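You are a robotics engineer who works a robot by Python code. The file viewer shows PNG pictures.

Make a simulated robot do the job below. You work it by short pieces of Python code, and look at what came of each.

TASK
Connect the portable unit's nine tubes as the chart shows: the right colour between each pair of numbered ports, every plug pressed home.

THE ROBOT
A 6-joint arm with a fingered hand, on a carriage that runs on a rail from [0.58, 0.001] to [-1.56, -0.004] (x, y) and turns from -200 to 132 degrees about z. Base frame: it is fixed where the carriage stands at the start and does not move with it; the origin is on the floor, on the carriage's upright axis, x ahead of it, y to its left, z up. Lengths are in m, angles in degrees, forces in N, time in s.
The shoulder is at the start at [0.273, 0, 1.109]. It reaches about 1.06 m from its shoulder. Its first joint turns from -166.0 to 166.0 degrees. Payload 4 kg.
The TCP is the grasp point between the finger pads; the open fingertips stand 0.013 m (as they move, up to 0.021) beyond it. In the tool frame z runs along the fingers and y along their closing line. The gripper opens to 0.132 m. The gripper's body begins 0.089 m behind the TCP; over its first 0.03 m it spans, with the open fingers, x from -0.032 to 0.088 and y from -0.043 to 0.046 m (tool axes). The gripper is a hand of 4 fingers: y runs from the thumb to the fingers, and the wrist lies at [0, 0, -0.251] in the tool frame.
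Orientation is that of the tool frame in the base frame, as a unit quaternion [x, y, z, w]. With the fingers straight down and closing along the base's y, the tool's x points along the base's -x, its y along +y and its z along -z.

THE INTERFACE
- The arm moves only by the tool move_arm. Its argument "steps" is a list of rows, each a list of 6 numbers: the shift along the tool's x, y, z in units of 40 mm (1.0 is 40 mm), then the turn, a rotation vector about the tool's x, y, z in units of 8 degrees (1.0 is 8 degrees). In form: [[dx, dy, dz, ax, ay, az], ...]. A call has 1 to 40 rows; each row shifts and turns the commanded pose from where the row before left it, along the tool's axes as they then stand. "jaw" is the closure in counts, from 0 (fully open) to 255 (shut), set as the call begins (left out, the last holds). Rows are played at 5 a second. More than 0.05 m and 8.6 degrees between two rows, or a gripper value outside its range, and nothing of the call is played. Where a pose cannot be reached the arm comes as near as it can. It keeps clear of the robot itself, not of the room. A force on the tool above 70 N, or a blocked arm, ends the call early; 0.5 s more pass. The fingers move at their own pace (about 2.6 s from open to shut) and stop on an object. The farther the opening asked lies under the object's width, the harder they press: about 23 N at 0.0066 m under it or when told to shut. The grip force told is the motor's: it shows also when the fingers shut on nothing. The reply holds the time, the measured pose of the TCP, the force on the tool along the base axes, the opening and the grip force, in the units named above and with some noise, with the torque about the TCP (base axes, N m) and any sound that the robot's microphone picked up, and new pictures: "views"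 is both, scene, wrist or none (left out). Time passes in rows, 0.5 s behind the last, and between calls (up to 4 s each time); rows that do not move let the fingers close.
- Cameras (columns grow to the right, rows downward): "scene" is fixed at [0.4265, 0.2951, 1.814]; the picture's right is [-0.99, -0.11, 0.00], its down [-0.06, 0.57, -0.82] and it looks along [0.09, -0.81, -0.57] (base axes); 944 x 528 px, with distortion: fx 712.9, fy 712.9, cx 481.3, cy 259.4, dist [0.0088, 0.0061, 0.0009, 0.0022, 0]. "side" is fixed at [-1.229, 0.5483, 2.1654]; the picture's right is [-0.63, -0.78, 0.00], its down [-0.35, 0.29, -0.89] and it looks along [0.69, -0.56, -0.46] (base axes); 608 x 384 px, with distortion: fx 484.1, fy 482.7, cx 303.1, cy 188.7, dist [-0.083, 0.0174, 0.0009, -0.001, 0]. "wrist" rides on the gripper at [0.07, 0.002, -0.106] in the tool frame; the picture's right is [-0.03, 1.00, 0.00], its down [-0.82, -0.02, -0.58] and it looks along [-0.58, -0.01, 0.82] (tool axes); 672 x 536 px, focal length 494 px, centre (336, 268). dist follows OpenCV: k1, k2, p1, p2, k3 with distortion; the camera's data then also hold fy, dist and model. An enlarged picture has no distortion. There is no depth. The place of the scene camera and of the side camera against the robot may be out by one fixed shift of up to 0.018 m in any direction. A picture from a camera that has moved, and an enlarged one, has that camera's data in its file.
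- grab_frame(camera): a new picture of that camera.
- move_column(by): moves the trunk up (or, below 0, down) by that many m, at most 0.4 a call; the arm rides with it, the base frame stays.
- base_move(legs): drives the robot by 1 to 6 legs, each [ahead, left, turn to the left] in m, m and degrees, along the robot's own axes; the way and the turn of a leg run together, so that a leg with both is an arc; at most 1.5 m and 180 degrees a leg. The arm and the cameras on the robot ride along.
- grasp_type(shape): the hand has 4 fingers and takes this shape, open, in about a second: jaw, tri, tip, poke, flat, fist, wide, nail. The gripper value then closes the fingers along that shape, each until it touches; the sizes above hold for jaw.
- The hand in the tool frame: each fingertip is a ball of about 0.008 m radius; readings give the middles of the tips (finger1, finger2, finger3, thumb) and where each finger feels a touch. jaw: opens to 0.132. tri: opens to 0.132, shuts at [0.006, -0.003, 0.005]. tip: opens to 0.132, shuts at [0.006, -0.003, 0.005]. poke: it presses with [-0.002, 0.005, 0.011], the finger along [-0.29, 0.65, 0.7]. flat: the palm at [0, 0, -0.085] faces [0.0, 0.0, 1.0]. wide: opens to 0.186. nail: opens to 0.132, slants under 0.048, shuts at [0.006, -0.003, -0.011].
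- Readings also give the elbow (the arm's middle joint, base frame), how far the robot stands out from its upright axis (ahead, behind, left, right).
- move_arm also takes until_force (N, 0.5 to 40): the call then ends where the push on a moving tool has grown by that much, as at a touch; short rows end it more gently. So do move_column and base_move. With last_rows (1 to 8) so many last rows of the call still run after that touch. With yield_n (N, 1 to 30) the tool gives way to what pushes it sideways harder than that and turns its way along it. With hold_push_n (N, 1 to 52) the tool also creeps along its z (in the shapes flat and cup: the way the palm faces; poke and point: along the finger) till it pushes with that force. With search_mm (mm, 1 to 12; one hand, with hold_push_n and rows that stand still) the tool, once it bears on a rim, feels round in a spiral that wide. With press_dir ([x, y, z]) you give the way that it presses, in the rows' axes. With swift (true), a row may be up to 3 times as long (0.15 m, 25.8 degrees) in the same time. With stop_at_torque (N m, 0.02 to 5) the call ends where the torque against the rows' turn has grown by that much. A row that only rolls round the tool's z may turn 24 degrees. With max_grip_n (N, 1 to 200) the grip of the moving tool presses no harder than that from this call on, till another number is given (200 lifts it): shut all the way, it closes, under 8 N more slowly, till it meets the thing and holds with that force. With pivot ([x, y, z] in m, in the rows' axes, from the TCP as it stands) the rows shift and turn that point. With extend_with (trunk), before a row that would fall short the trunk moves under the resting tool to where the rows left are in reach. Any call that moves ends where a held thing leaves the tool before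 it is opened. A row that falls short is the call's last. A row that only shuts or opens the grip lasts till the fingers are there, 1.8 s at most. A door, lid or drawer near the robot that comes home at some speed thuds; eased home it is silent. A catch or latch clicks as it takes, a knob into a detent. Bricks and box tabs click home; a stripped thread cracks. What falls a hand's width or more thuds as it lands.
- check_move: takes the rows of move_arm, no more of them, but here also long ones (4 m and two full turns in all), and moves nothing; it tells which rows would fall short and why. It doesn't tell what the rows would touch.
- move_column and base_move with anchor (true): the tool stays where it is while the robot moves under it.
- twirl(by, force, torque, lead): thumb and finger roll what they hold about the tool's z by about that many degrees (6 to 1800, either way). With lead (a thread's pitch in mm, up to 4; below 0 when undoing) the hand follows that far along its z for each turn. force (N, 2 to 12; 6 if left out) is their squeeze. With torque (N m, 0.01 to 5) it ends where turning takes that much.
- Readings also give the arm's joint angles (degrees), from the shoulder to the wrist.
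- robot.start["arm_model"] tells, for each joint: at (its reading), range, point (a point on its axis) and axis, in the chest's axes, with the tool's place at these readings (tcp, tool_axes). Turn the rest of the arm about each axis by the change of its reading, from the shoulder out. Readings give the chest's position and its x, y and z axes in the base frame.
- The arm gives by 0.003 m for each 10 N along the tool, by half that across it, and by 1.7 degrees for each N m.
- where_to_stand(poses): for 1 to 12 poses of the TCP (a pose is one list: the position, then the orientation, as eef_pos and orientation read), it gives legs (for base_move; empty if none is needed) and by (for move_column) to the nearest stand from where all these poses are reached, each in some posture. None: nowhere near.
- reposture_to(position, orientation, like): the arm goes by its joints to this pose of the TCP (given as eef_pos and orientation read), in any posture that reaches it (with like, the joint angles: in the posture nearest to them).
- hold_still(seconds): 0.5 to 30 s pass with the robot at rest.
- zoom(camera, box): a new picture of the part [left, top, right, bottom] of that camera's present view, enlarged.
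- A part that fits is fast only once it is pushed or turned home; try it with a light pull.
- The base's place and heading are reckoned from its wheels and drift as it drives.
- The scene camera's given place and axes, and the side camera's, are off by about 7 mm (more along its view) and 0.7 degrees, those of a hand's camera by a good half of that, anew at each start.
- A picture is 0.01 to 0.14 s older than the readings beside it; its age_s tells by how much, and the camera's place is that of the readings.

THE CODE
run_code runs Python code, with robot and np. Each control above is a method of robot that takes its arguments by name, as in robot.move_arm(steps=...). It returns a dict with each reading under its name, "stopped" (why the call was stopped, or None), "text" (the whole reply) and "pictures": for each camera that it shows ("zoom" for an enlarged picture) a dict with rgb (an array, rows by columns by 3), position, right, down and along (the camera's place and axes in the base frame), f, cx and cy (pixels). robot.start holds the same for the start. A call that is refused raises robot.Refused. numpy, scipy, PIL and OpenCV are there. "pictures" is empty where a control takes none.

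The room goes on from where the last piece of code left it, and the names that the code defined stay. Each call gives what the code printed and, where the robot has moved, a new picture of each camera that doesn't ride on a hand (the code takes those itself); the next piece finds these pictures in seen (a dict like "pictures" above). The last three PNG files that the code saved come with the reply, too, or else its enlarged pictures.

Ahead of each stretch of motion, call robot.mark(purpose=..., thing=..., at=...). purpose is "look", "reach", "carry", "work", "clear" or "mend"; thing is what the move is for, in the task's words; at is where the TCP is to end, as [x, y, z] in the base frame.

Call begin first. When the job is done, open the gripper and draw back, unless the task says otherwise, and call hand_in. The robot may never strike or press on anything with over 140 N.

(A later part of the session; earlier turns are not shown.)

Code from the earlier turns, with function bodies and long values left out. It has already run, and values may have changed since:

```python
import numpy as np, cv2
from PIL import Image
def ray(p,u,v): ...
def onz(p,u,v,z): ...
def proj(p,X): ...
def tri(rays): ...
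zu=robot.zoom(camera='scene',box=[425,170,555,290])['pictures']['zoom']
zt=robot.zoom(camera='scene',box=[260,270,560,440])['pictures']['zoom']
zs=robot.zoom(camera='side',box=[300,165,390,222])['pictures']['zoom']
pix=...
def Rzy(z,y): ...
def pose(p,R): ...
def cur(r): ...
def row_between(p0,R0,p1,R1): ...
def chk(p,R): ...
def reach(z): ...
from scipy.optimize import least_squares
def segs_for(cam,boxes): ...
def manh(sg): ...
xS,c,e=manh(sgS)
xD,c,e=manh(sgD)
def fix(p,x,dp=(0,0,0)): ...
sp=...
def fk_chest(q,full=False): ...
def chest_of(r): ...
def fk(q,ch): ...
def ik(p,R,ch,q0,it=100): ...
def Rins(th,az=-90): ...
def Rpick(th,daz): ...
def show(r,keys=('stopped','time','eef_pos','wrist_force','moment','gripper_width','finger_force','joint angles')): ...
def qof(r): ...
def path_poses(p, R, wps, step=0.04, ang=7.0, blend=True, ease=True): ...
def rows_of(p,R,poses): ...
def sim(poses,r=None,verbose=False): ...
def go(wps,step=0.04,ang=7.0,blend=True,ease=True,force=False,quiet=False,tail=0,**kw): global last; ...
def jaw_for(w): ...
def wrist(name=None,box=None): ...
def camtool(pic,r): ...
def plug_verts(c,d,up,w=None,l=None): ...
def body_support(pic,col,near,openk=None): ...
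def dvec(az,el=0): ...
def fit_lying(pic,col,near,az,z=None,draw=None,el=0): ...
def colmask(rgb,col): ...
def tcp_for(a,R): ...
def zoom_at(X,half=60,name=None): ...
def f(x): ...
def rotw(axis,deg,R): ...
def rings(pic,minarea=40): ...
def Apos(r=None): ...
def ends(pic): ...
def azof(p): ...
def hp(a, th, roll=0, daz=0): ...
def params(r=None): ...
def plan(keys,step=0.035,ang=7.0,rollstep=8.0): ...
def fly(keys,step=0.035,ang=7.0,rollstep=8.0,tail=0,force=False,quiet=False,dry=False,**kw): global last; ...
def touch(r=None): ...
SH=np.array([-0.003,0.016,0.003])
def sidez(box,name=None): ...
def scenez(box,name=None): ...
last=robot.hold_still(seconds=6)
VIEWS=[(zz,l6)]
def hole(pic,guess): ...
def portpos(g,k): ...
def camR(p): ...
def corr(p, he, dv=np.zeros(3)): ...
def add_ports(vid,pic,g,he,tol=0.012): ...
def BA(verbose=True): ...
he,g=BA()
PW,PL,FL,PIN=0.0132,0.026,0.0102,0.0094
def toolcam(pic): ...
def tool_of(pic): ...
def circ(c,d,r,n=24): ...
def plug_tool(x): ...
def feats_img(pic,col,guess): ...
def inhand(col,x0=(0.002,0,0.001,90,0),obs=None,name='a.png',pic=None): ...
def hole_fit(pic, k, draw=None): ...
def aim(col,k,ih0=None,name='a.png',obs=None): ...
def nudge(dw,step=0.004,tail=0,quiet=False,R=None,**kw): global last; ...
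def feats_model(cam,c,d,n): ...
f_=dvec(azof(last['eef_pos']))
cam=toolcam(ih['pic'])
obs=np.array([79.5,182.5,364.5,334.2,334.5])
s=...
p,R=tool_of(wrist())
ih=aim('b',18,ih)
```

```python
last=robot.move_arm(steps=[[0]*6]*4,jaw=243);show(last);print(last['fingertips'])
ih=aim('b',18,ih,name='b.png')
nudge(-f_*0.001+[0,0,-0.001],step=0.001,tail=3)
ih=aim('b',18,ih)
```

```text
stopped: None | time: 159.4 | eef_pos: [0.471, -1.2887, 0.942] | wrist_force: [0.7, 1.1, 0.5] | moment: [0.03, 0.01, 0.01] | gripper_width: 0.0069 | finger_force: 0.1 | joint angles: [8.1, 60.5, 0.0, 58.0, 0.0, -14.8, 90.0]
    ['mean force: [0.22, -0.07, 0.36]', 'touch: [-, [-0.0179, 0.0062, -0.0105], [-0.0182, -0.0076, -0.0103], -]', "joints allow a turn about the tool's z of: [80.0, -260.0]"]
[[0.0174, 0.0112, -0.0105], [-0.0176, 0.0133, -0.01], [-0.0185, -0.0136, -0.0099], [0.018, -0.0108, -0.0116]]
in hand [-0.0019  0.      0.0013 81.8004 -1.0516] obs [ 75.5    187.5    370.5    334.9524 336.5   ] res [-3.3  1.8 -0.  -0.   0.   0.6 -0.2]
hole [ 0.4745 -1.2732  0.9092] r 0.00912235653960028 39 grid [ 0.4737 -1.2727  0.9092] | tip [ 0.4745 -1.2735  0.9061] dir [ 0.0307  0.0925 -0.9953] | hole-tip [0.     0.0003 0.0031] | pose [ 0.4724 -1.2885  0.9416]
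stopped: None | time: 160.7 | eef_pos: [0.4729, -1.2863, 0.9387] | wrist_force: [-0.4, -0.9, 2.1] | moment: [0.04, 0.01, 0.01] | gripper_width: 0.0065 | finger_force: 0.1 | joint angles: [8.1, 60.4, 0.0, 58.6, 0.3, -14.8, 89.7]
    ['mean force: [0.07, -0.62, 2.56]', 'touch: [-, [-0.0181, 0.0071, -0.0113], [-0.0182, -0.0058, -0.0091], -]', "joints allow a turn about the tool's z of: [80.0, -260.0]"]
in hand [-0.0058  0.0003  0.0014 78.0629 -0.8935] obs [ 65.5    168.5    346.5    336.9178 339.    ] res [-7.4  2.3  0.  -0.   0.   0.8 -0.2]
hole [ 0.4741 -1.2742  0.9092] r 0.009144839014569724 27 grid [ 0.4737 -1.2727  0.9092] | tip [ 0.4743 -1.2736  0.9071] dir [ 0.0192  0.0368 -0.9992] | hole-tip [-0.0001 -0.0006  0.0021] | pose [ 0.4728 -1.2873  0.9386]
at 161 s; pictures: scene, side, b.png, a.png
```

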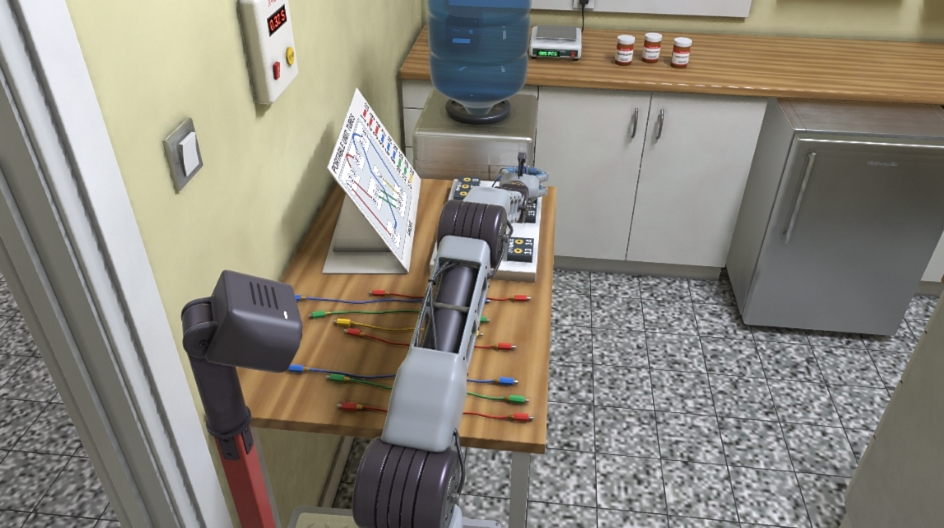

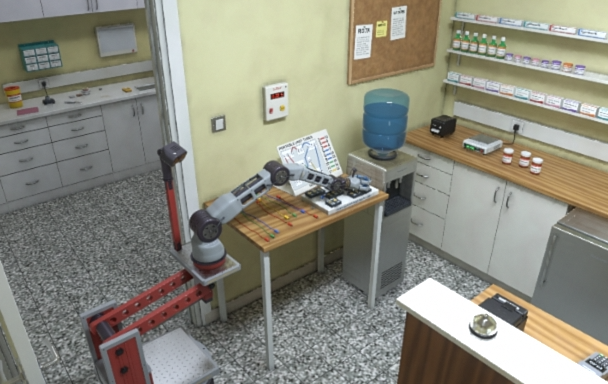

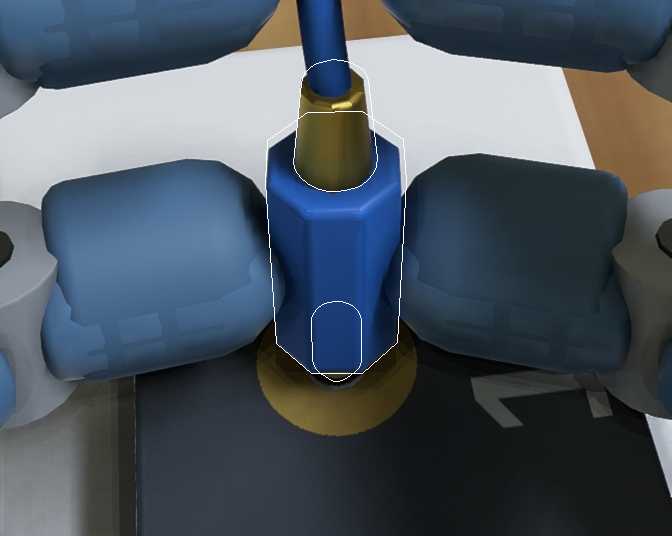

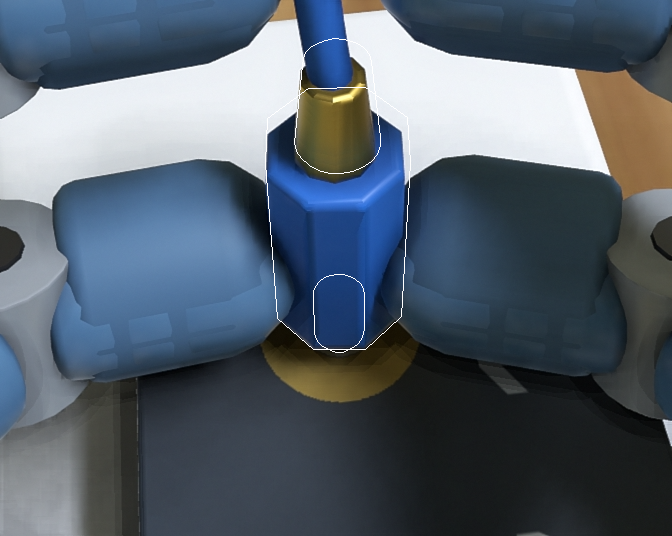

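```python
last=robot.move_arm(steps=[[0]*6]*3,jaw=255);show(last);print(last['fingertips'])
z0=wrist(None,[280,230,400,450])
for i in range(3):
    nudge([0,0,-0.003],step=0.001,tail=2,until_force=15)
    if last['stopped']: break
z1_=wrist(None,[280,230,400,450])
Image.fromarray(np.concatenate([q['rgb'][:,100:570] for q in(z0,z1_)],1)).save('a.png')
sidez([335,170,375,200],'b.png');print(last['text'])
```

```text
stopped: None | time: 161.9 | eef_pos: [0.4724, -1.2878, 0.9384] | wrist_force: [0.6, -3.0, 2.5] | moment: [-0.02, -0.02, 0.02] | gripper_width: 0.0025 | finger_force: 23.1 | joint angles: [8.1, 60.5, 0.0, 58.5, 0.2, -14.9, 89.7]
    ['mean force: [-0.23, -1.11, 2.5]', 'touch: [-, [-0.0189, 0.0067, -0.0097], [-0.0206, -0.0057, -0.0077], -]', "joints allow a turn about the tool's z of: [80.0, -260.0]"]
[[0.0178, 0.0064, -0.0124], [-0.0184, 0.0125, -0.0105], [-0.0184, -0.0094, -0.0107], [0.0181, -0.0073, -0.0122]]
stopped: None | time: 163.2 | eef_pos: [0.4723, -1.2877, 0.9383] | wrist_force: [-0.5, -3.5, 7.5] | moment: [-0.01, -0.01, -0.01] | gripper_width: 0.0027 | finger_force: 23.2 | joint angles: [8.1, 60.6, 0.0, 58.5, 0.3, -15.2, 89.7]
    ['mean force: [-0.1, -3.37, 7.18]', 'touch: [-, [-0.0189, 0.0065, -0.0097], [-0.0197, -0.0048, -0.0088], -]', "joints allow a turn about the tool's z of: [80.0, -260.0]"]
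stopped: None | time: 164.3 | eef_pos: [0.4726, -1.2891, 0.9351] | wrist_force: [0.1, -3.1, 9.6] | moment: [0.0, 0.0, -0.03] | gripper_width: 0.0027 | finger_force: 22.6 | joint angles: [8.1, 60.7, 0.0, 58.5, 0.3, -15.4, 89.7]
    ['mean force: [-0.36, -3.58, 10.38]', 'touch: [-, [-0.019, 0.0062, -0.0096], [-0.0195, -0.0056, -0.0086], -]', "joints allow a turn about the tool's z of: [80.0, -260.0]"]
stopped: None | time: 165.6 | eef_pos: [0.4724, -1.2885, 0.9329] | wrist_force: [0.6, -4.3, 8.8] | moment: [-0.01, -0.01, -0.02] | gripper_width: 0.0027 | finger_force: 23.3 | joint angles: [8.1, 60.9, 0.0, 58.5, 0.3, -15.6, 89.7]
    ['mean force: [0.02, -3.6, 9.73]', 'touch: [-, [-0.0198, 0.007, -0.01], [-0.0197, -0.0053, -0.0089], -]', "joints allow a turn about the tool's z of: [80.0, -260.0]", 'heard: snap']
time: 165.6
eef_pos: [0.4724, -1.2885, 0.9329]
orientation: [-0.526, 0.587, -0.411, -0.459]
wrist_force: [0.6, -4.3, 8.8]
mean force: [0.02, -3.6, 9.73]
moment: [-0.01, -0.01, -0.02]
gripper_width: 0.0027
finger_force: 23.3
shape: nail
fingertips: [[0.0178, 0.0064, -0.0124], [-0.0184, 0.0125, -0.0105], [-0.0184, -0.0094, -0.0107], [0.0181, -0.0073, -0.0122]]
touch: [-, [-0.0198, 0.007, -0.01], [-0.0197, -0.0053, -0.0089], -]
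joint angles: [8.1, 60.9, 0.0, 58.5, 0.3, -15.6, 89.7]
elbow: [0.5369, -0.7031, 1.1418]
joints allow a turn about the tool's z of: [80.0, -260.0]
trunk travel left (down, up): [-0.286, 0.342]
robot x, y, heading: [0.5716, 0.0004, -88.3]
stands out: [1.292, 0.3, 0.24, 2.366]
chest position: [0.5819, -0.3135, 0.9718]
chest axes: [[0.0295, -0.9996, 0.0003], [0.9996, 0.0295, 0.0], [0.0, 0.0003, 1.0]]
heard: snap
at 166 s; pictures: scene, side, a.png, b.png
```

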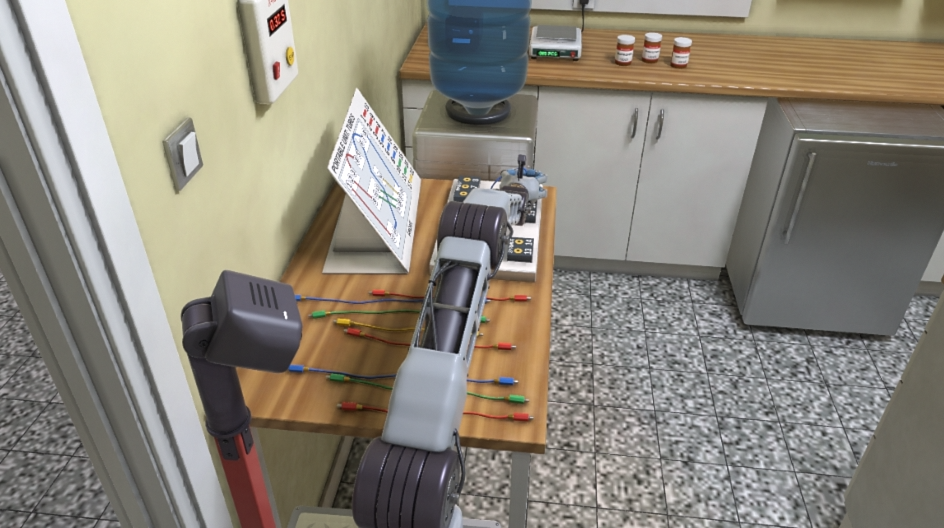

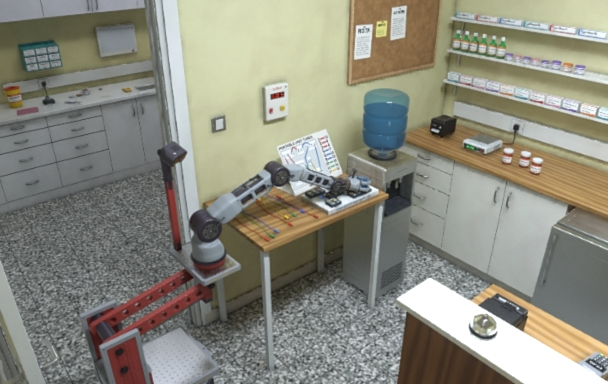

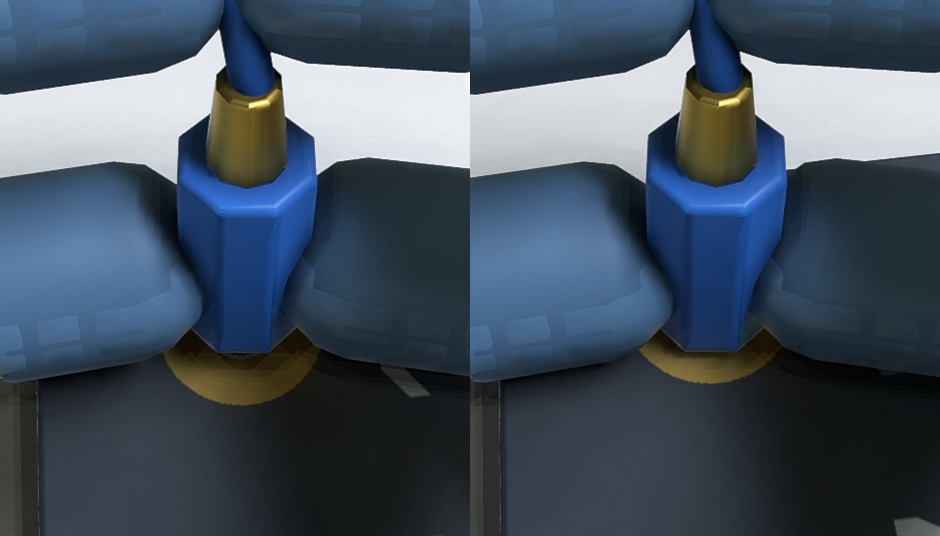

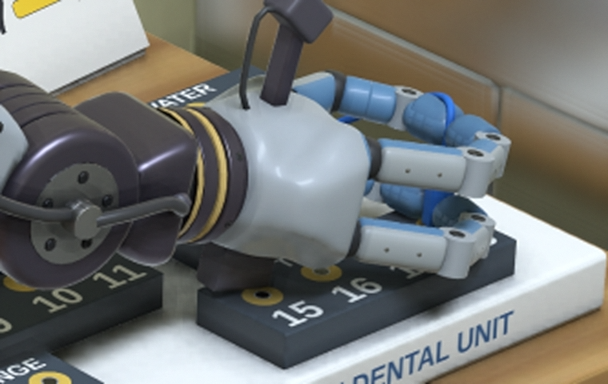

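```python
nudge(f_*0.0008+[0,0,-0.0045],step=0.001,tail=2,until_force=9)
z2_=wrist(None,[280,230,400,450])
Image.fromarray(np.concatenate([q['rgb'][:,100:570] for q in(z1_,z2_)],1)).save('a.png')
sidez([335,170,375,200],'b.png')
```

```text
stopped: None | time: 167.2 | eef_pos: [0.472, -1.2872, 0.9316] | wrist_force: [0.9, -3.1, 15.3] | moment: [0.11, 0.0, -0.01] | gripper_width: 0.0027 | finger_force: 23.0 | joint angles: [8.1, 61.1, 0.0, 58.5, 0.3, -15.9, 89.7]
    ['mean force: [1.35, -2.9, 14.79]', 'touch: [-, [-0.0196, 0.0075, -0.0099], [-0.0206, -0.0058, -0.0086], -]', "joints allow a turn about the tool's z of: [80.0, -260.0]"]
at 167 s; pictures: scene, side, a.png, b.png
```

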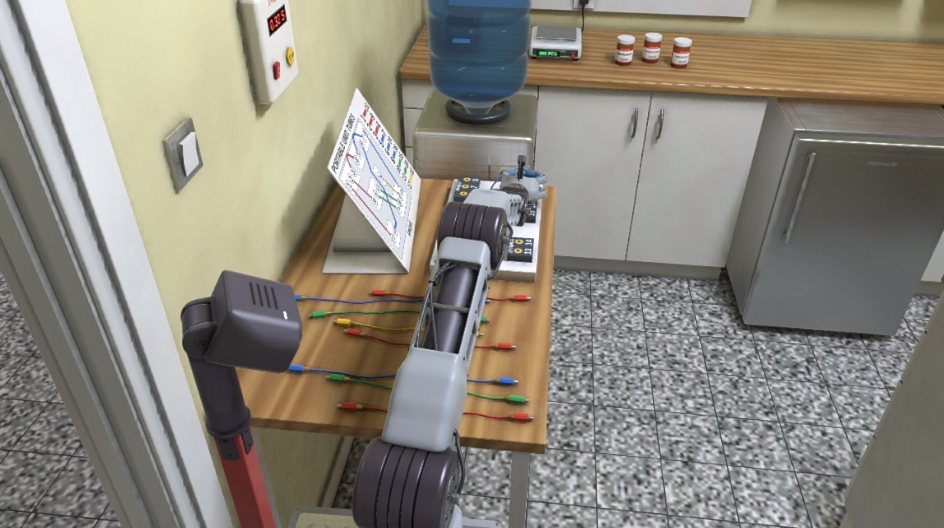

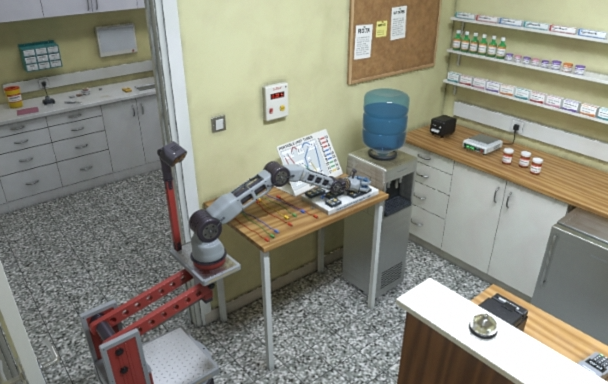

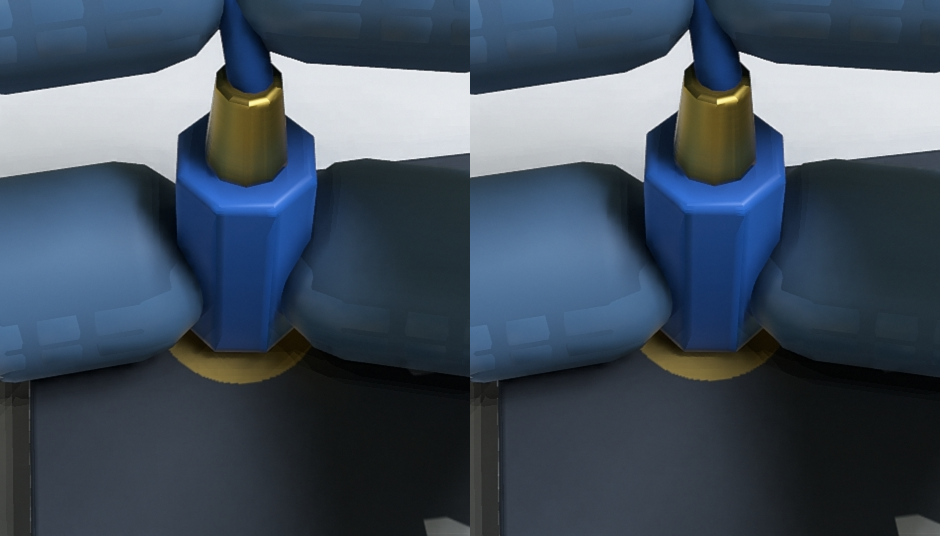

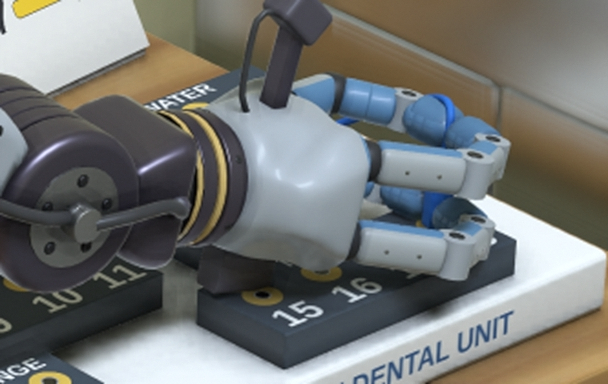

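```python
nudge(f_*0.0005+[0,0,0.0105],step=0.004,tail=3)
z3_=wrist(None,[280,230,400,450])
pull=last.get('mean force');print('pull',pull,tool_of(z3_)[0])
robot.mark(purpose='clear',thing='blue plug in port 18',at=[0.48,-1.22,1.0])
last=robot.move_arm(steps=[[0]*6],jaw=jaw_for(0.026));show(last)
z4_=wrist(None,[280,230,400,450])
Image.fromarray(np.concatenate([q['rgb'][:,100:570] for q in(z3_,z4_)],1)).save('b.png')
a=Apos()
fly([(a-f_*0.028+[0,0,0.010],76,0),(a-f_*0.05+[0.01,0,0.06],72,0)],step=0.02,tail=1)
wC=wrist('a.png')
sidez([300,160,385,220],'c.png')
```

```text
stopped: None | time: 168.4 | eef_pos: [0.4728, -1.2882, 0.9325] | wrist_force: [2.0, -1.2, 0.6] | moment: [-0.05, -0.02, -0.01] | gripper_width: 0.0025 | finger_force: 22.2 | joint angles: [8.1, 60.9, 0.0, 58.3, 0.3, -15.1, 89.7]
    ['mean force: [1.42, -0.13, 0.21]', 'touch: [-, [-0.019, 0.0071, -0.0103], [-0.02, -0.0062, -0.01], -]', "joints allow a turn about the tool's z of: [80.0, -260.0]"]
pull [1.42, -0.13, 0.21] [ 0.4728 -1.2893  0.9335]
stopped: None | time: 169.7 | eef_pos: [0.471, -1.2892, 0.933] | wrist_force: [-1.3, 1.0, -0.8] | moment: [-0.04, -0.01, -0.03] | gripper_width: 0.0281 | finger_force: 0.1 | joint angles: [8.1, 60.8, 0.0, 58.3, 0.0, -15.1, 89.9]
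    ['mean force: [0.47, 0.38, -1.6]', "joints allow a turn about the tool's z of: [80.0, -260.0]"]
stopped: None | time: 171.4 | eef_pos: [0.4884, -1.2397, 0.9933] | wrist_force: [-0.3, -0.5, -0.1] | moment: [-0.01, -0.04, 0.01] | gripper_width: 0.0264 | finger_force: 0.1 | joint angles: [7.5, 48.7, 0.0, 71.1, 0.1, -12.0, 89.9]
    ["joints allow a turn about the tool's z of: [80.0, -260.0]"]
at 171 s; pictures: scene, side, b.png, a.png, c.png
```

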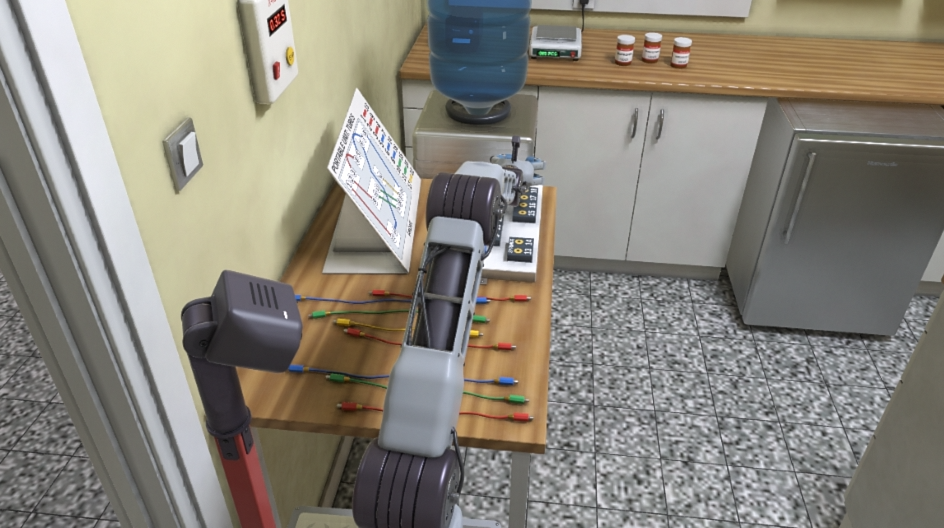

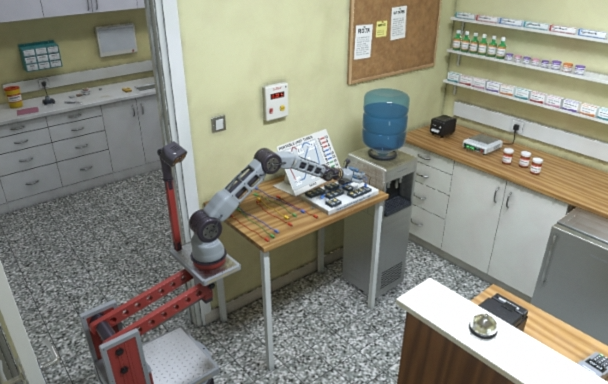

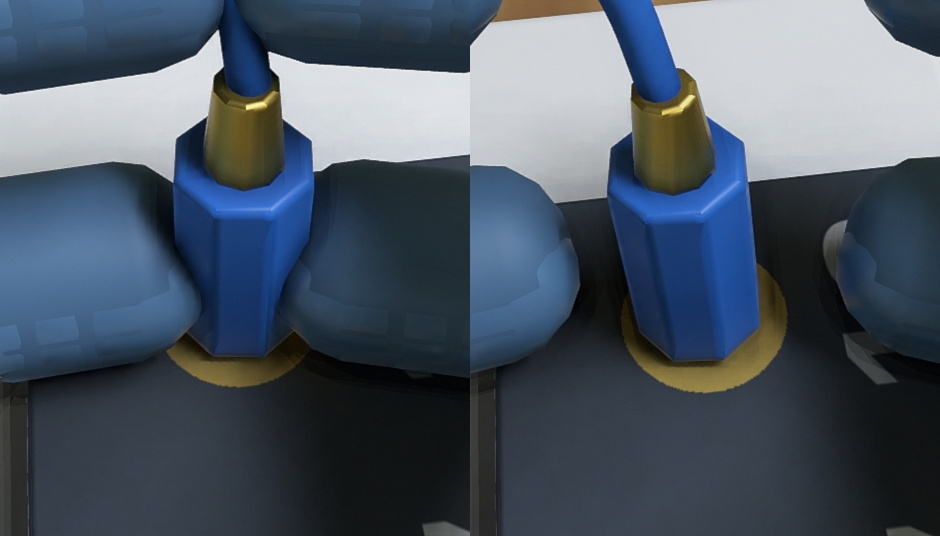

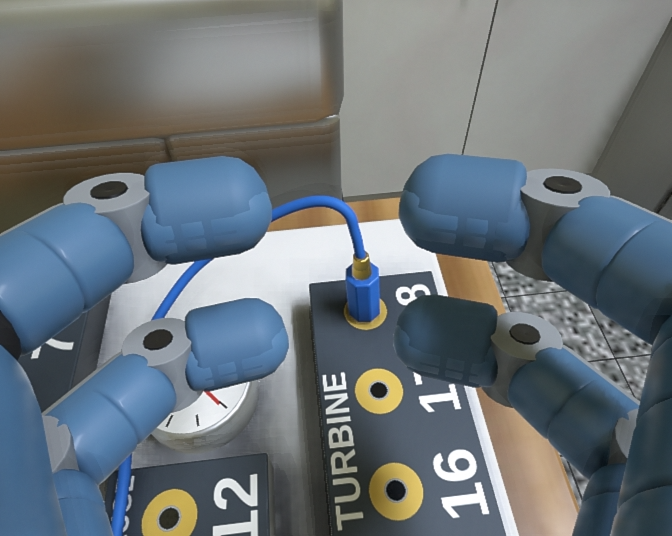

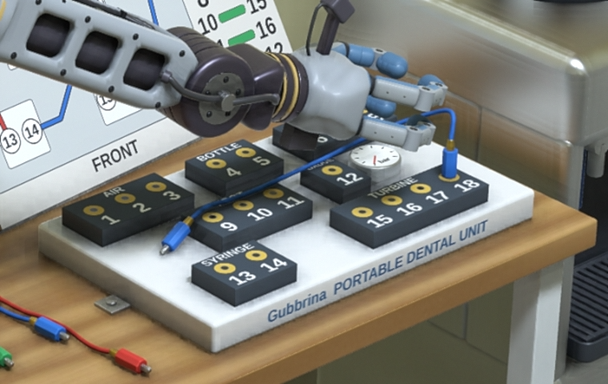

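```python
zc=wrist('a.png',[310,230,420,350])
VIEWS.append((wC,last));print(add_ports('wC',wC,g,he))
s1=sidez([312,188,342,208],'b.png')
s2=scenez([460,225,520,280],'c.png')
```

```text
[16, 17]
at 171 s; pictures: a.png, b.png, c.png
```

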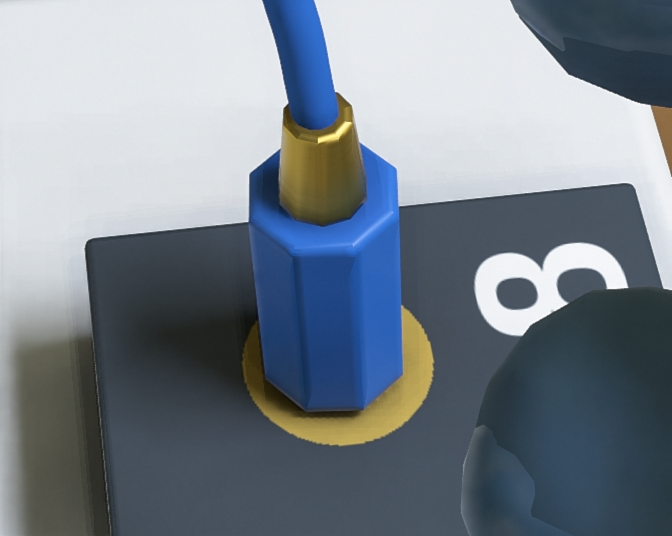

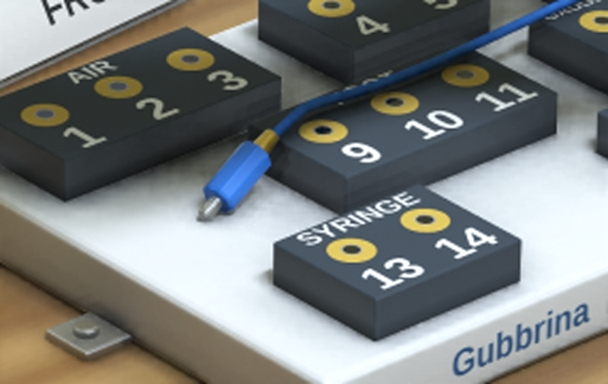

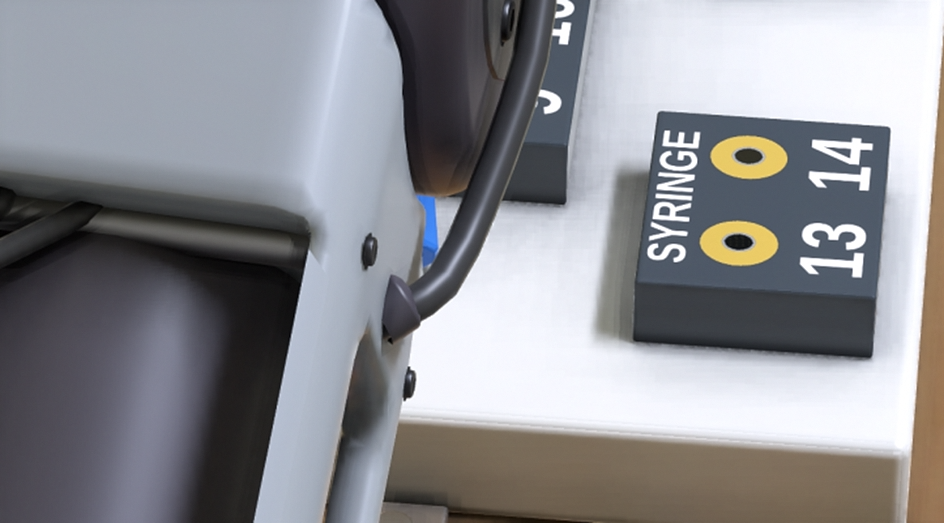

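```python
o,dd=ray(s1,200,221);tipw=o+dd*(0.894-o[2])/dd[2];o,dd=ray(s1,272,133);few=o+dd*(0.913-o[2])/dd[2];print(tipw,few,proj(s1,portpos(g,9)),proj(s1,portpos(g,13)))
robot.mark(purpose='reach',thing='blue tube, second plug',at=[0.553,-1.03,0.905])
last=robot.grasp_type(shape='jaw');AT=np.array([-0.018,0,0.0052])
fly([([0.52,-1.12,1.01],48,0),([0.553,-1.005,0.955],22,0)],step=0.035,jaw=jaw_for(0.022),tail=1)
wD=wrist('a.png');lD=last;print(add_ports('wD',wD,g,he))
zD=zoom_at(np.array([0.555,-1.012,0.904]),70,'b.png')
s1=sidez([312,188,342,208],'c.png')
```

```text
[ 0.543 -0.995  0.894] [ 0.5519 -1.0381  0.913 ] [[313.8274 129.4616]] [[341.6801 247.5355]]
stopped: None | time: 174.9 | eef_pos: [0.5506, -1.0179, 0.9669] | wrist_force: [-1.2, 0.2, 0.3] | moment: [0.02, 0.02, 0.0] | gripper_width: 0.0227 | finger_force: 0.0 | joint angles: [4.5, 30.8, 0.0, 83.1, 0.9, 44.2, 88.8]
    ["joints allow a turn about the tool's z of: [80.0, -260.0]"]
[14, 3, 9]
at 175 s; pictures: scene, side, a.png, b.png, c.png
```

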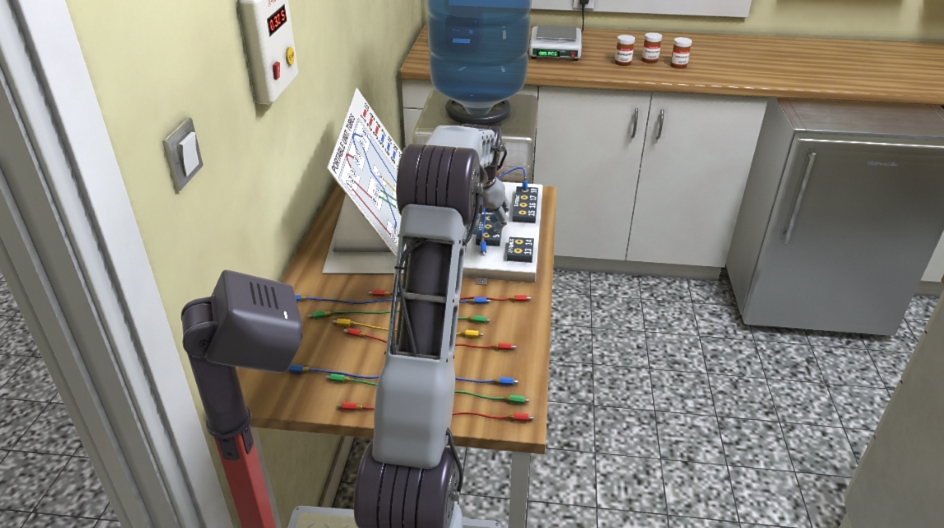

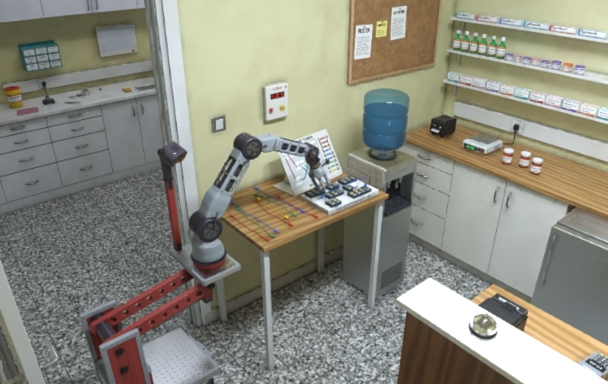

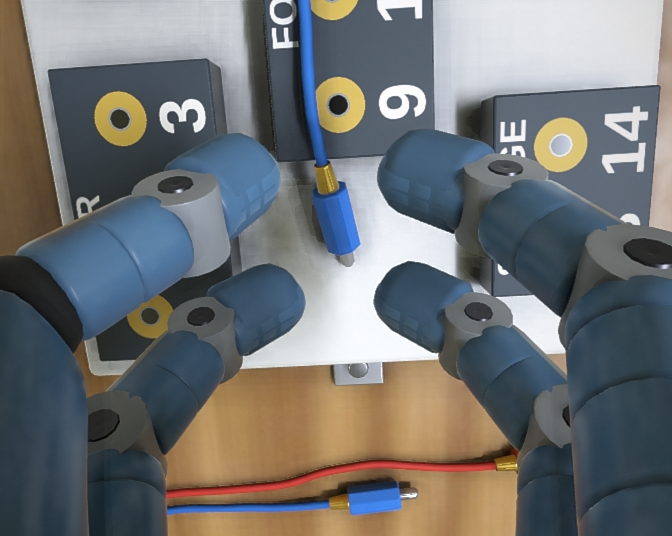

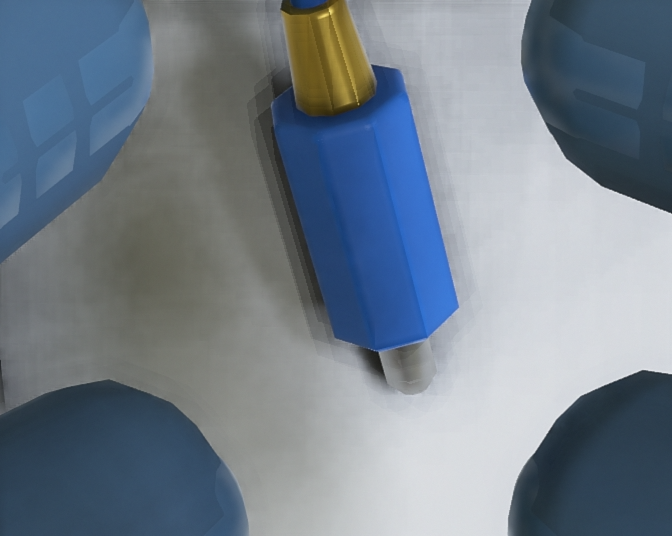

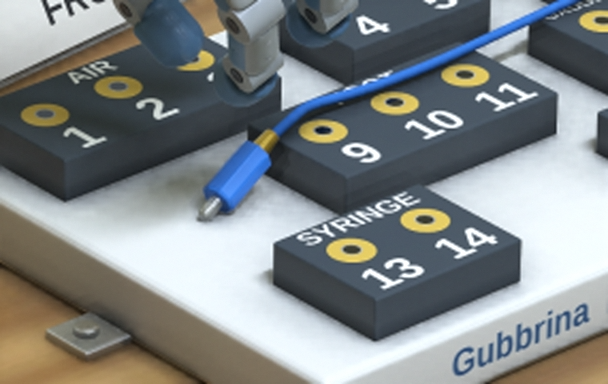

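```python
he,g=BA()
def fitcam(pic,uvs,x0,extra=()):
    def f(x):
        q=fix(pic,x[3:],x[:3]);r=[(proj(q,portpos(g,k))[0]-uv)/0.7 for k,uv in uvs.items()]
        for pc,X,uv in extra: r.append((proj(fix(pc,x[3:],x[:3]),X)[0]-uv)*pic['f']/pc['f']/4)
        return np.concatenate(r+[(x[:3]-SH)/0.008,(x[3:]-x0)/np.radians(0.1)])
    s=least_squares(f,np.r_[SH,x0],x_scale=1e-3);print(s.x[:3],np.degrees(s.x[3:]),np.sqrt(np.mean(s.fun**2)));return s.x
def refine(pic,uvs):
    rs=rings(pic,20);out={}
    for k,uv in uvs.items():
        q=min(rs,key=lambda q:np.hypot(q[0]-uv[0],q[1]-uv[1])) if rs else None
        out[k]=np.array(q[:2]) if q and np.hypot(q[0]-uv[0],q[1]-uv[1])<4 else np.array(uv,float)
    return out
cS=fitcam(zu,refine(zu,pix),xS,[(zt,[0.5615,-0.811,0.8667],(652,148))])
cD=fitcam(zs,refine(zs,sp),xD)
def sidez(box,name=None):
    p=robot.zoom(camera='side',box=box)['pictures']['zoom']
    if name: Image.fromarray(p['rgb']).save(name)
    return fix(p,cD[3:],cD[:3])
def scenez(box,name=None):
    p=robot.zoom(camera='scene',box=box)['pictures']['zoom']
    if name: Image.fromarray(p['rgb']).save(name)
    return fix(p,cS[3:],cS[:3])
s1=sidez([312,188,342,208]);print(proj(s1,portpos(g,9)),proj(s1,portpos(g,13)))
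zc=corr(zD,he)
tipw=tri([ray(zc,411,376),ray(s1,202,218)]);few=tri([ray(zc,311,-2),ray(s1,271,134)]);print(tipw,few)
d=tipw[0]-few[0];print(np.linalg.norm(d));d/=np.linalg.norm(d);c=few[0]+d*(FL+PL/2);print(c,d,np.degrees(np.arctan2(d[1],d[0])),np.degrees(np.arcsin(d[2])))
print(tri([ray(zc,366,208),ray(s1,237,176)]))
```

```text
he [-0.     -0.001   0.0073] [ 0.1026 -0.2012 -0.0632] +- [0.0016 0.001  0.001 ] [0.149  0.1343 0.1432]
grid [ 0.6254 -0.9856  0.9067  0.002   0.076   0.036 ] +- [0.0015 0.0011 0.0014 0.0024 0.0003 0.0001] rms 0.5131663403985631
[-0.0032  0.003  -0.0062] [-0.4539 -0.7    -0.0126] 0.4192051346416785
[ 0.0026  0.0093 -0.0027] [-0.0616  0.1363 -0.0349] 0.592934684441518
[[322.9694 130.3787]] [[351.4047 249.0977]]
(array([ 0.5494, -0.9985,  0.8896]), [0.0003, 0.0003]) (array([ 0.5564, -1.0383,  0.9088]), [0.0003, 0.0003])
0.044773008994394764
[ 0.5528 -1.0177  0.8988] [-0.1576  0.8896 -0.4287] 100.04481563083478 -25.38305032379187
(array([ 0.5526, -1.0179,  0.8994]), [0.0, 0.0])
at 175 s; pictures: 395_zoom.png
```

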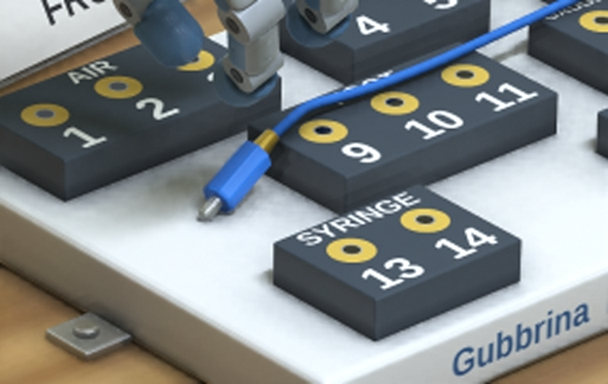

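```python
Rg=Rpick(118.5,100);a=c-d*0.005+Rg[:,2]*0.0003
go([(tcp_for(a-Rg[:,2]*0.02,Rg),Rg)],step=0.02,quiet=True)
go([(tcp_for(a,Rg),Rg)],step=0.004,ease=False,until_force=3,tail=1);print(Apos(),a)
BXJ=[280,185,400,405]
z0=wrist('a.png',BXJ);wE=wrist('b.png')
ih=inhand('b',x0=(0.005,0,0,93,0),pic=z0,name='c.png')
```

```text
stopped: None | time: 177.2 | eef_pos: [0.5539, -1.0368, 0.9147] | wrist_force: [-0.3, 1.0, 0.4] | moment: [-0.06, 0.03, 0.01] | gripper_width: 0.0218 | finger_force: 0.1 | joint angles: [6.3, 33.6, 0.0, 89.0, 13.7, 30.3, 65.0]
    ['touch: [[0.0145, 0.0167, 0.0137], -, -, -]', "joints allow a turn about the tool's z of: [100.0, -230.0]"]
[ 0.5515 -1.0237  0.9015] [ 0.5536 -1.0223  0.9007]
in hand [ 0.0065 -0.0016  0.0011 94.0441  0.0621] obs [137.5    239.5    438.5    323.4698 330.5   ] res [-2.3  1.   0.  -0.   0.   0.4  0. ]
at 177 s; pictures: scene, side, a.png, b.png, c.png
```

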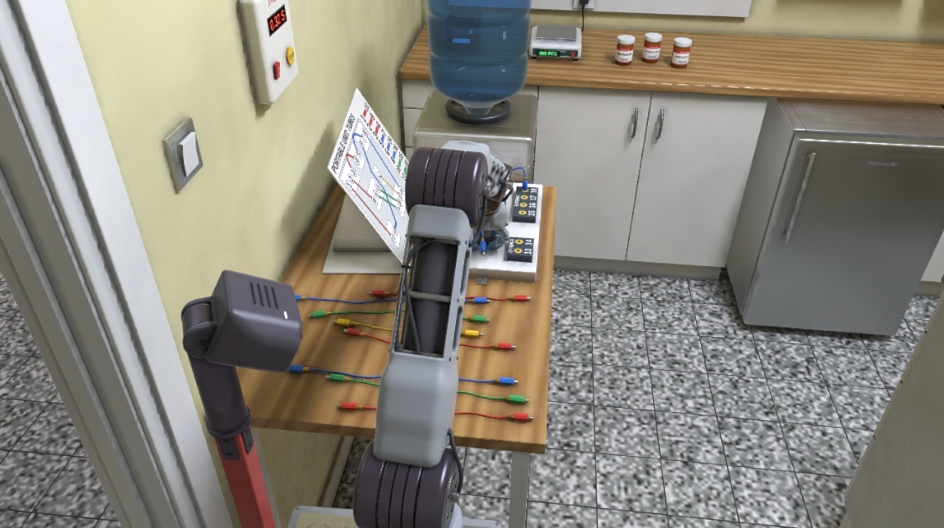

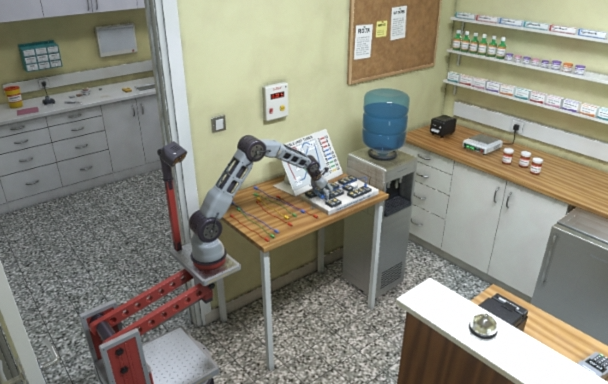

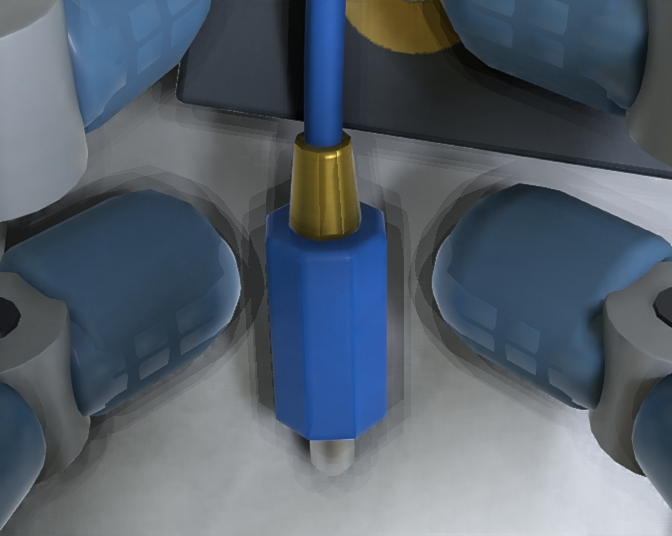

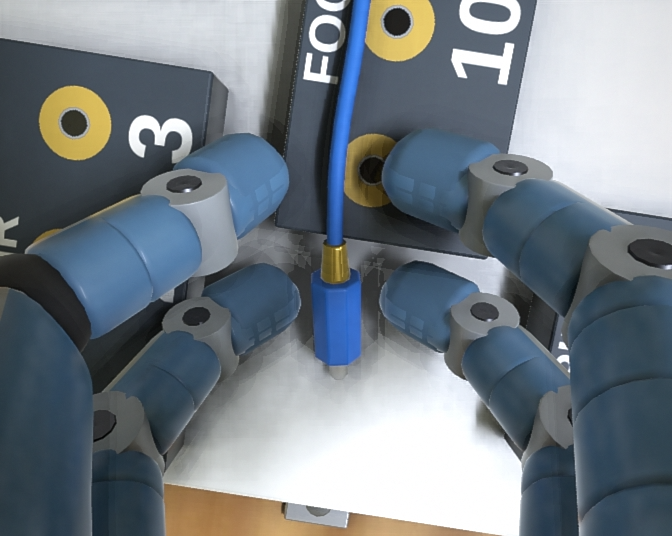

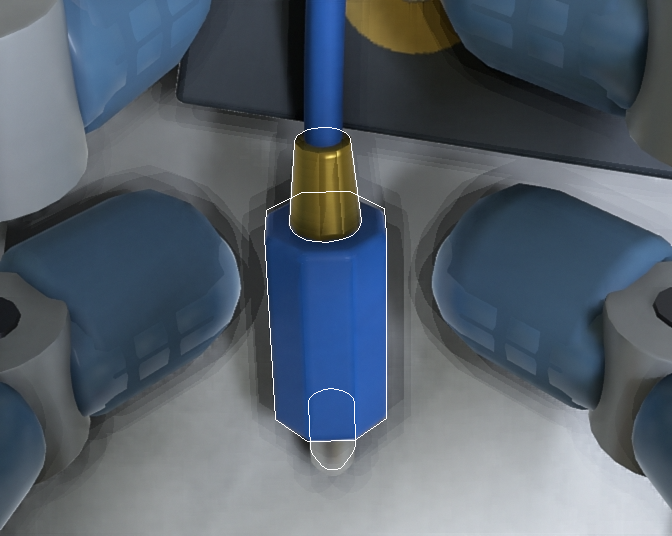

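```python
nudge([0.001,0.0008,0.0003],jaw=255,tail=4);print(last['fingertips'])
robot.mark(purpose='carry',thing='blue plug to port 8',at=[0.626,-1.32,0.96])
nudge([0,-0.004,0.012],step=0.006,tail=2);print(last['fingertips'])
z0=wrist('a.png',BXJ)
ih=inhand('b',x0=(0.005,0,0,93,0),pic=z0,name='c.png')
```

```text
stopped: None | time: 178.7 | eef_pos: [0.5543, -1.0336, 0.9168] | wrist_force: [-0.1, 1.4, 3.0] | moment: [-0.06, 0.04, 0.0] | gripper_width: 0.0 | finger_force: 16.6 | joint angles: [6.2, 33.3, 0.0, 89.3, 13.7, 30.2, 65.1]
    ['mean force: [-0.17, 0.64, 1.47]', 'touch: [[0.0138, 0.0066, 0.0159], [-0.018, 0.0076, 0.0058], [-0.0189, -0.0053, 0.0049], -]', "joints allow a turn about the tool's z of: [100.0, -230.0]"]
[[0.0184, 0.0078, 0.0072], [-0.0181, 0.0134, 0.0048], [-0.0181, -0.0147, 0.0049], [0.0191, -0.0065, 0.0071]]
stopped: None | time: 180.0 | eef_pos: [0.5556, -1.0396, 0.9254] | wrist_force: [0.2, 0.6, 1.1] | moment: [0.02, -0.01, 0.02] | gripper_width: 0.0 | finger_force: 10.5 | joint angles: [6.1, 33.2, 0.0, 87.7, 13.0, 32.0, 65.9]
    ['mean force: [-0.36, 0.35, -0.15]', 'touch: [-, [-0.0178, 0.0063, 0.005], [-0.0178, -0.0064, 0.0046], -]', "joints allow a turn about the tool's z of: [100.0, -240.0]"]
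[[0.0187, 0.0062, 0.0064], [-0.0182, 0.0121, 0.0048], [-0.0178, -0.0115, 0.005], [0.0188, -0.0028, 0.0054]]
in hand [  0.0052  -0.0008   0.0011 100.3088  -0.517 ] obs [119.5   223.5   436.5   331.945 335.5  ] res [-1.4  0.6  0.1 -0.   0.   0.4 -0.1]
at 181 s; pictures: scene, side, a.png, c.png
```

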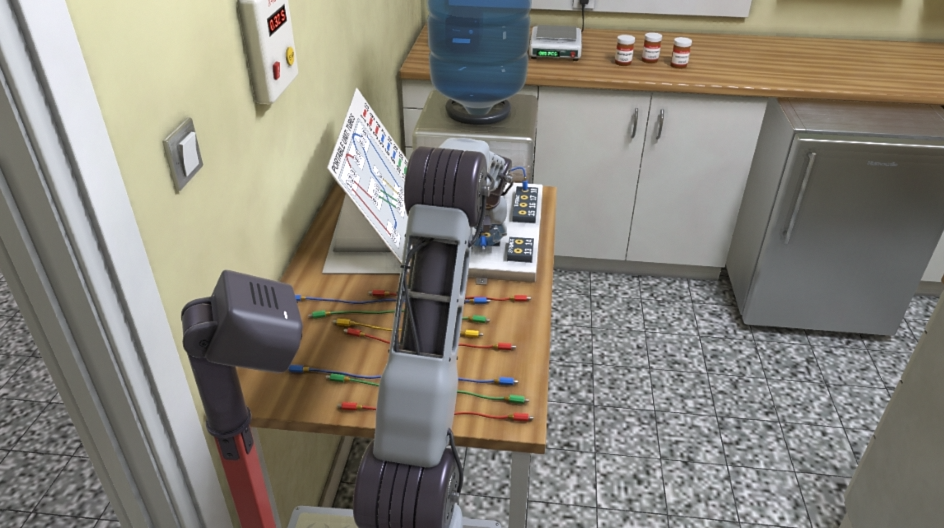

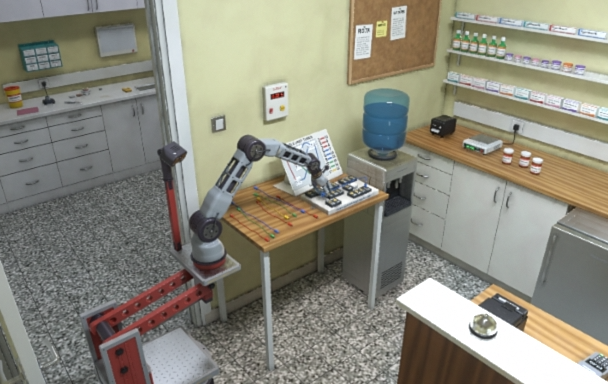

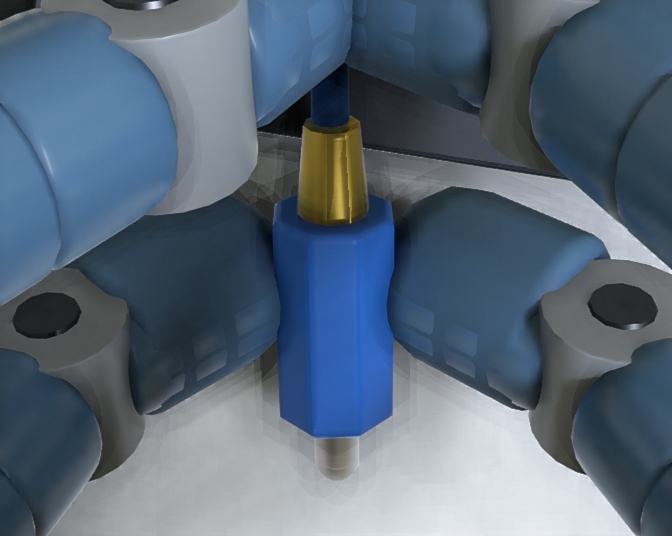

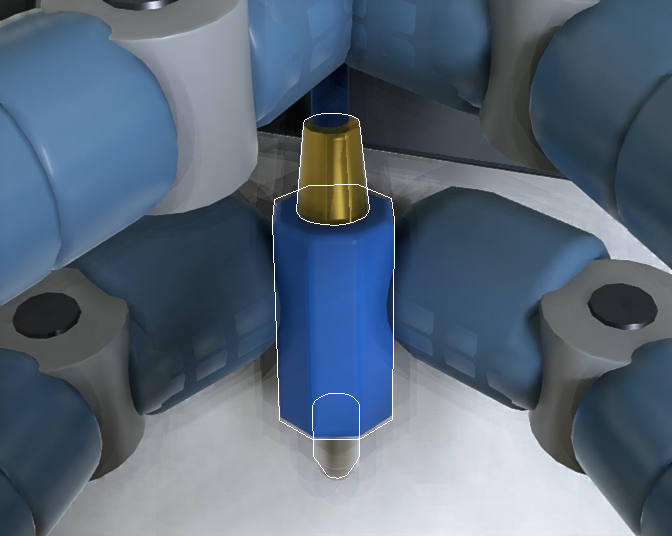

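```python
P=portpos(g,8);f_=dvec(azof(P))
def pre(k,ih,th,h):
    # where the front pair stands when the pin tip is h over port k
    a=portpos(g,k)+[0,0,h]
    for i in range(3):
        p,R=hp(a,th);a=a+(portpos(g,k)+[0,0,h]-(p+R@ih['tip']))
    return a
apre=pre(8,ih,79,0.022);print(apre,params())
keys=[([0.565,-1.08,1.01],50,0),([0.595,-1.22,1.12],80,0),([0.618,-1.318,1.09],86,0),(apre+[0,0,0.04],80,0),(apre,79,0)]
fly(keys,step=0.03,dry=True)
fly(keys,step=0.03,tail=2)
wF=wrist('b.png');print(add_ports('wF',wF,g,he))
def aim(col,k,ih0=None,name='a.png',obs=None):
    jawsh=AT[2]>0
    pic=wrist(None,[265,215,415,465] if jawsh else [265,240,415,490])
    pic2=wrist(None,BXJ if jawsh else [280,230,400,450])
    ih=inhand(col,x0=ih0['x'] if ih0 else (0.002,0,0.001,90,0),pic=pic2,name=name,obs=obs)
    c,rad,n=hole_fit(pic,k);p,R=tool_of(pic);tip=p+R@ih['tip'];d=R@ih['d']
    if c is None: c=portpos(g,k);print('ring not seen',n)
    print('hole',c,'r',rad and round(rad,5),n,'grid',portpos(g,k),'| tip',tip,'dir',d,'| hole-tip',c-tip,'| pose',p)
    ih.update(hole=c,tipw=tip,dw=d,delta=c-tip,R=R,p=p);return ih
ih=aim('b',8,ih)
sidez([300,160,385,220],'c.png')
```

```text
[ 0.6254 -1.3187  0.9548] [  0.5532  -1.0265   0.9122  28.0556 -10.8313]
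19 []
[[  6.  32.  89.  12.  29.  69.]
 [  4.  28.  91.   4.  18.  85.]
 [  3.  27.  90.   0.   8.  90.]
 [  2.  29.  86.  -0.  -2.  90.]
 [  1.  34.  79.  -0.  -9.  90.]
 [  1.  42.  67.  -0. -12.  90.]
 [ -0.  55.  49.  -0.  -9.  90.]
 [ -1.  58.  48.  -0. -10.  90.]
 [ -1.  61.  49.  -0. -10.  90.]
 [ -1.  63.  50.  -0. -12.  90.]] [ -1.  63.  50.  -0. -12.  90.]
stopped: None | time: 189.2 | eef_pos: [0.6253, -1.3162, 0.9742] | wrist_force: [-0.2, -0.2, -1.4] | moment: [0.01, 0.01, 0.02] | gripper_width: 0.0 | finger_force: 23.3 | joint angles: [-0.8, 62.7, 0.0, 50.1, 0.6, -11.9, 89.5]
    ['mean force: [0.3, -0.2, 0.0]', 'touch: [-, [-0.0184, 0.0062, 0.0043], [-0.0178, -0.0069, 0.0047], -]', "joints allow a turn about the tool's z of: [80.0, -260.0]"]
[]
in hand [  0.0052  -0.0007   0.0012 101.3348  -0.4436] obs [121.5    222.5    437.5    332.6612 336.5   ] res [-2.3  0.7  0.1 -0.   0.   0.4 -0.1]
hole [ 0.6257 -1.3106  0.9067] r 0.00911 70 grid [ 0.6261 -1.3096  0.9067] | tip [ 0.6255 -1.3086  0.9294] dir [-0.0074  0.3782 -0.9256] | hole-tip [ 0.0002 -0.002  -0.0226] | pose [ 0.6249 -1.3163  0.974 ]
at 193 s; pictures: scene, side, b.png, a.png, c.png
```

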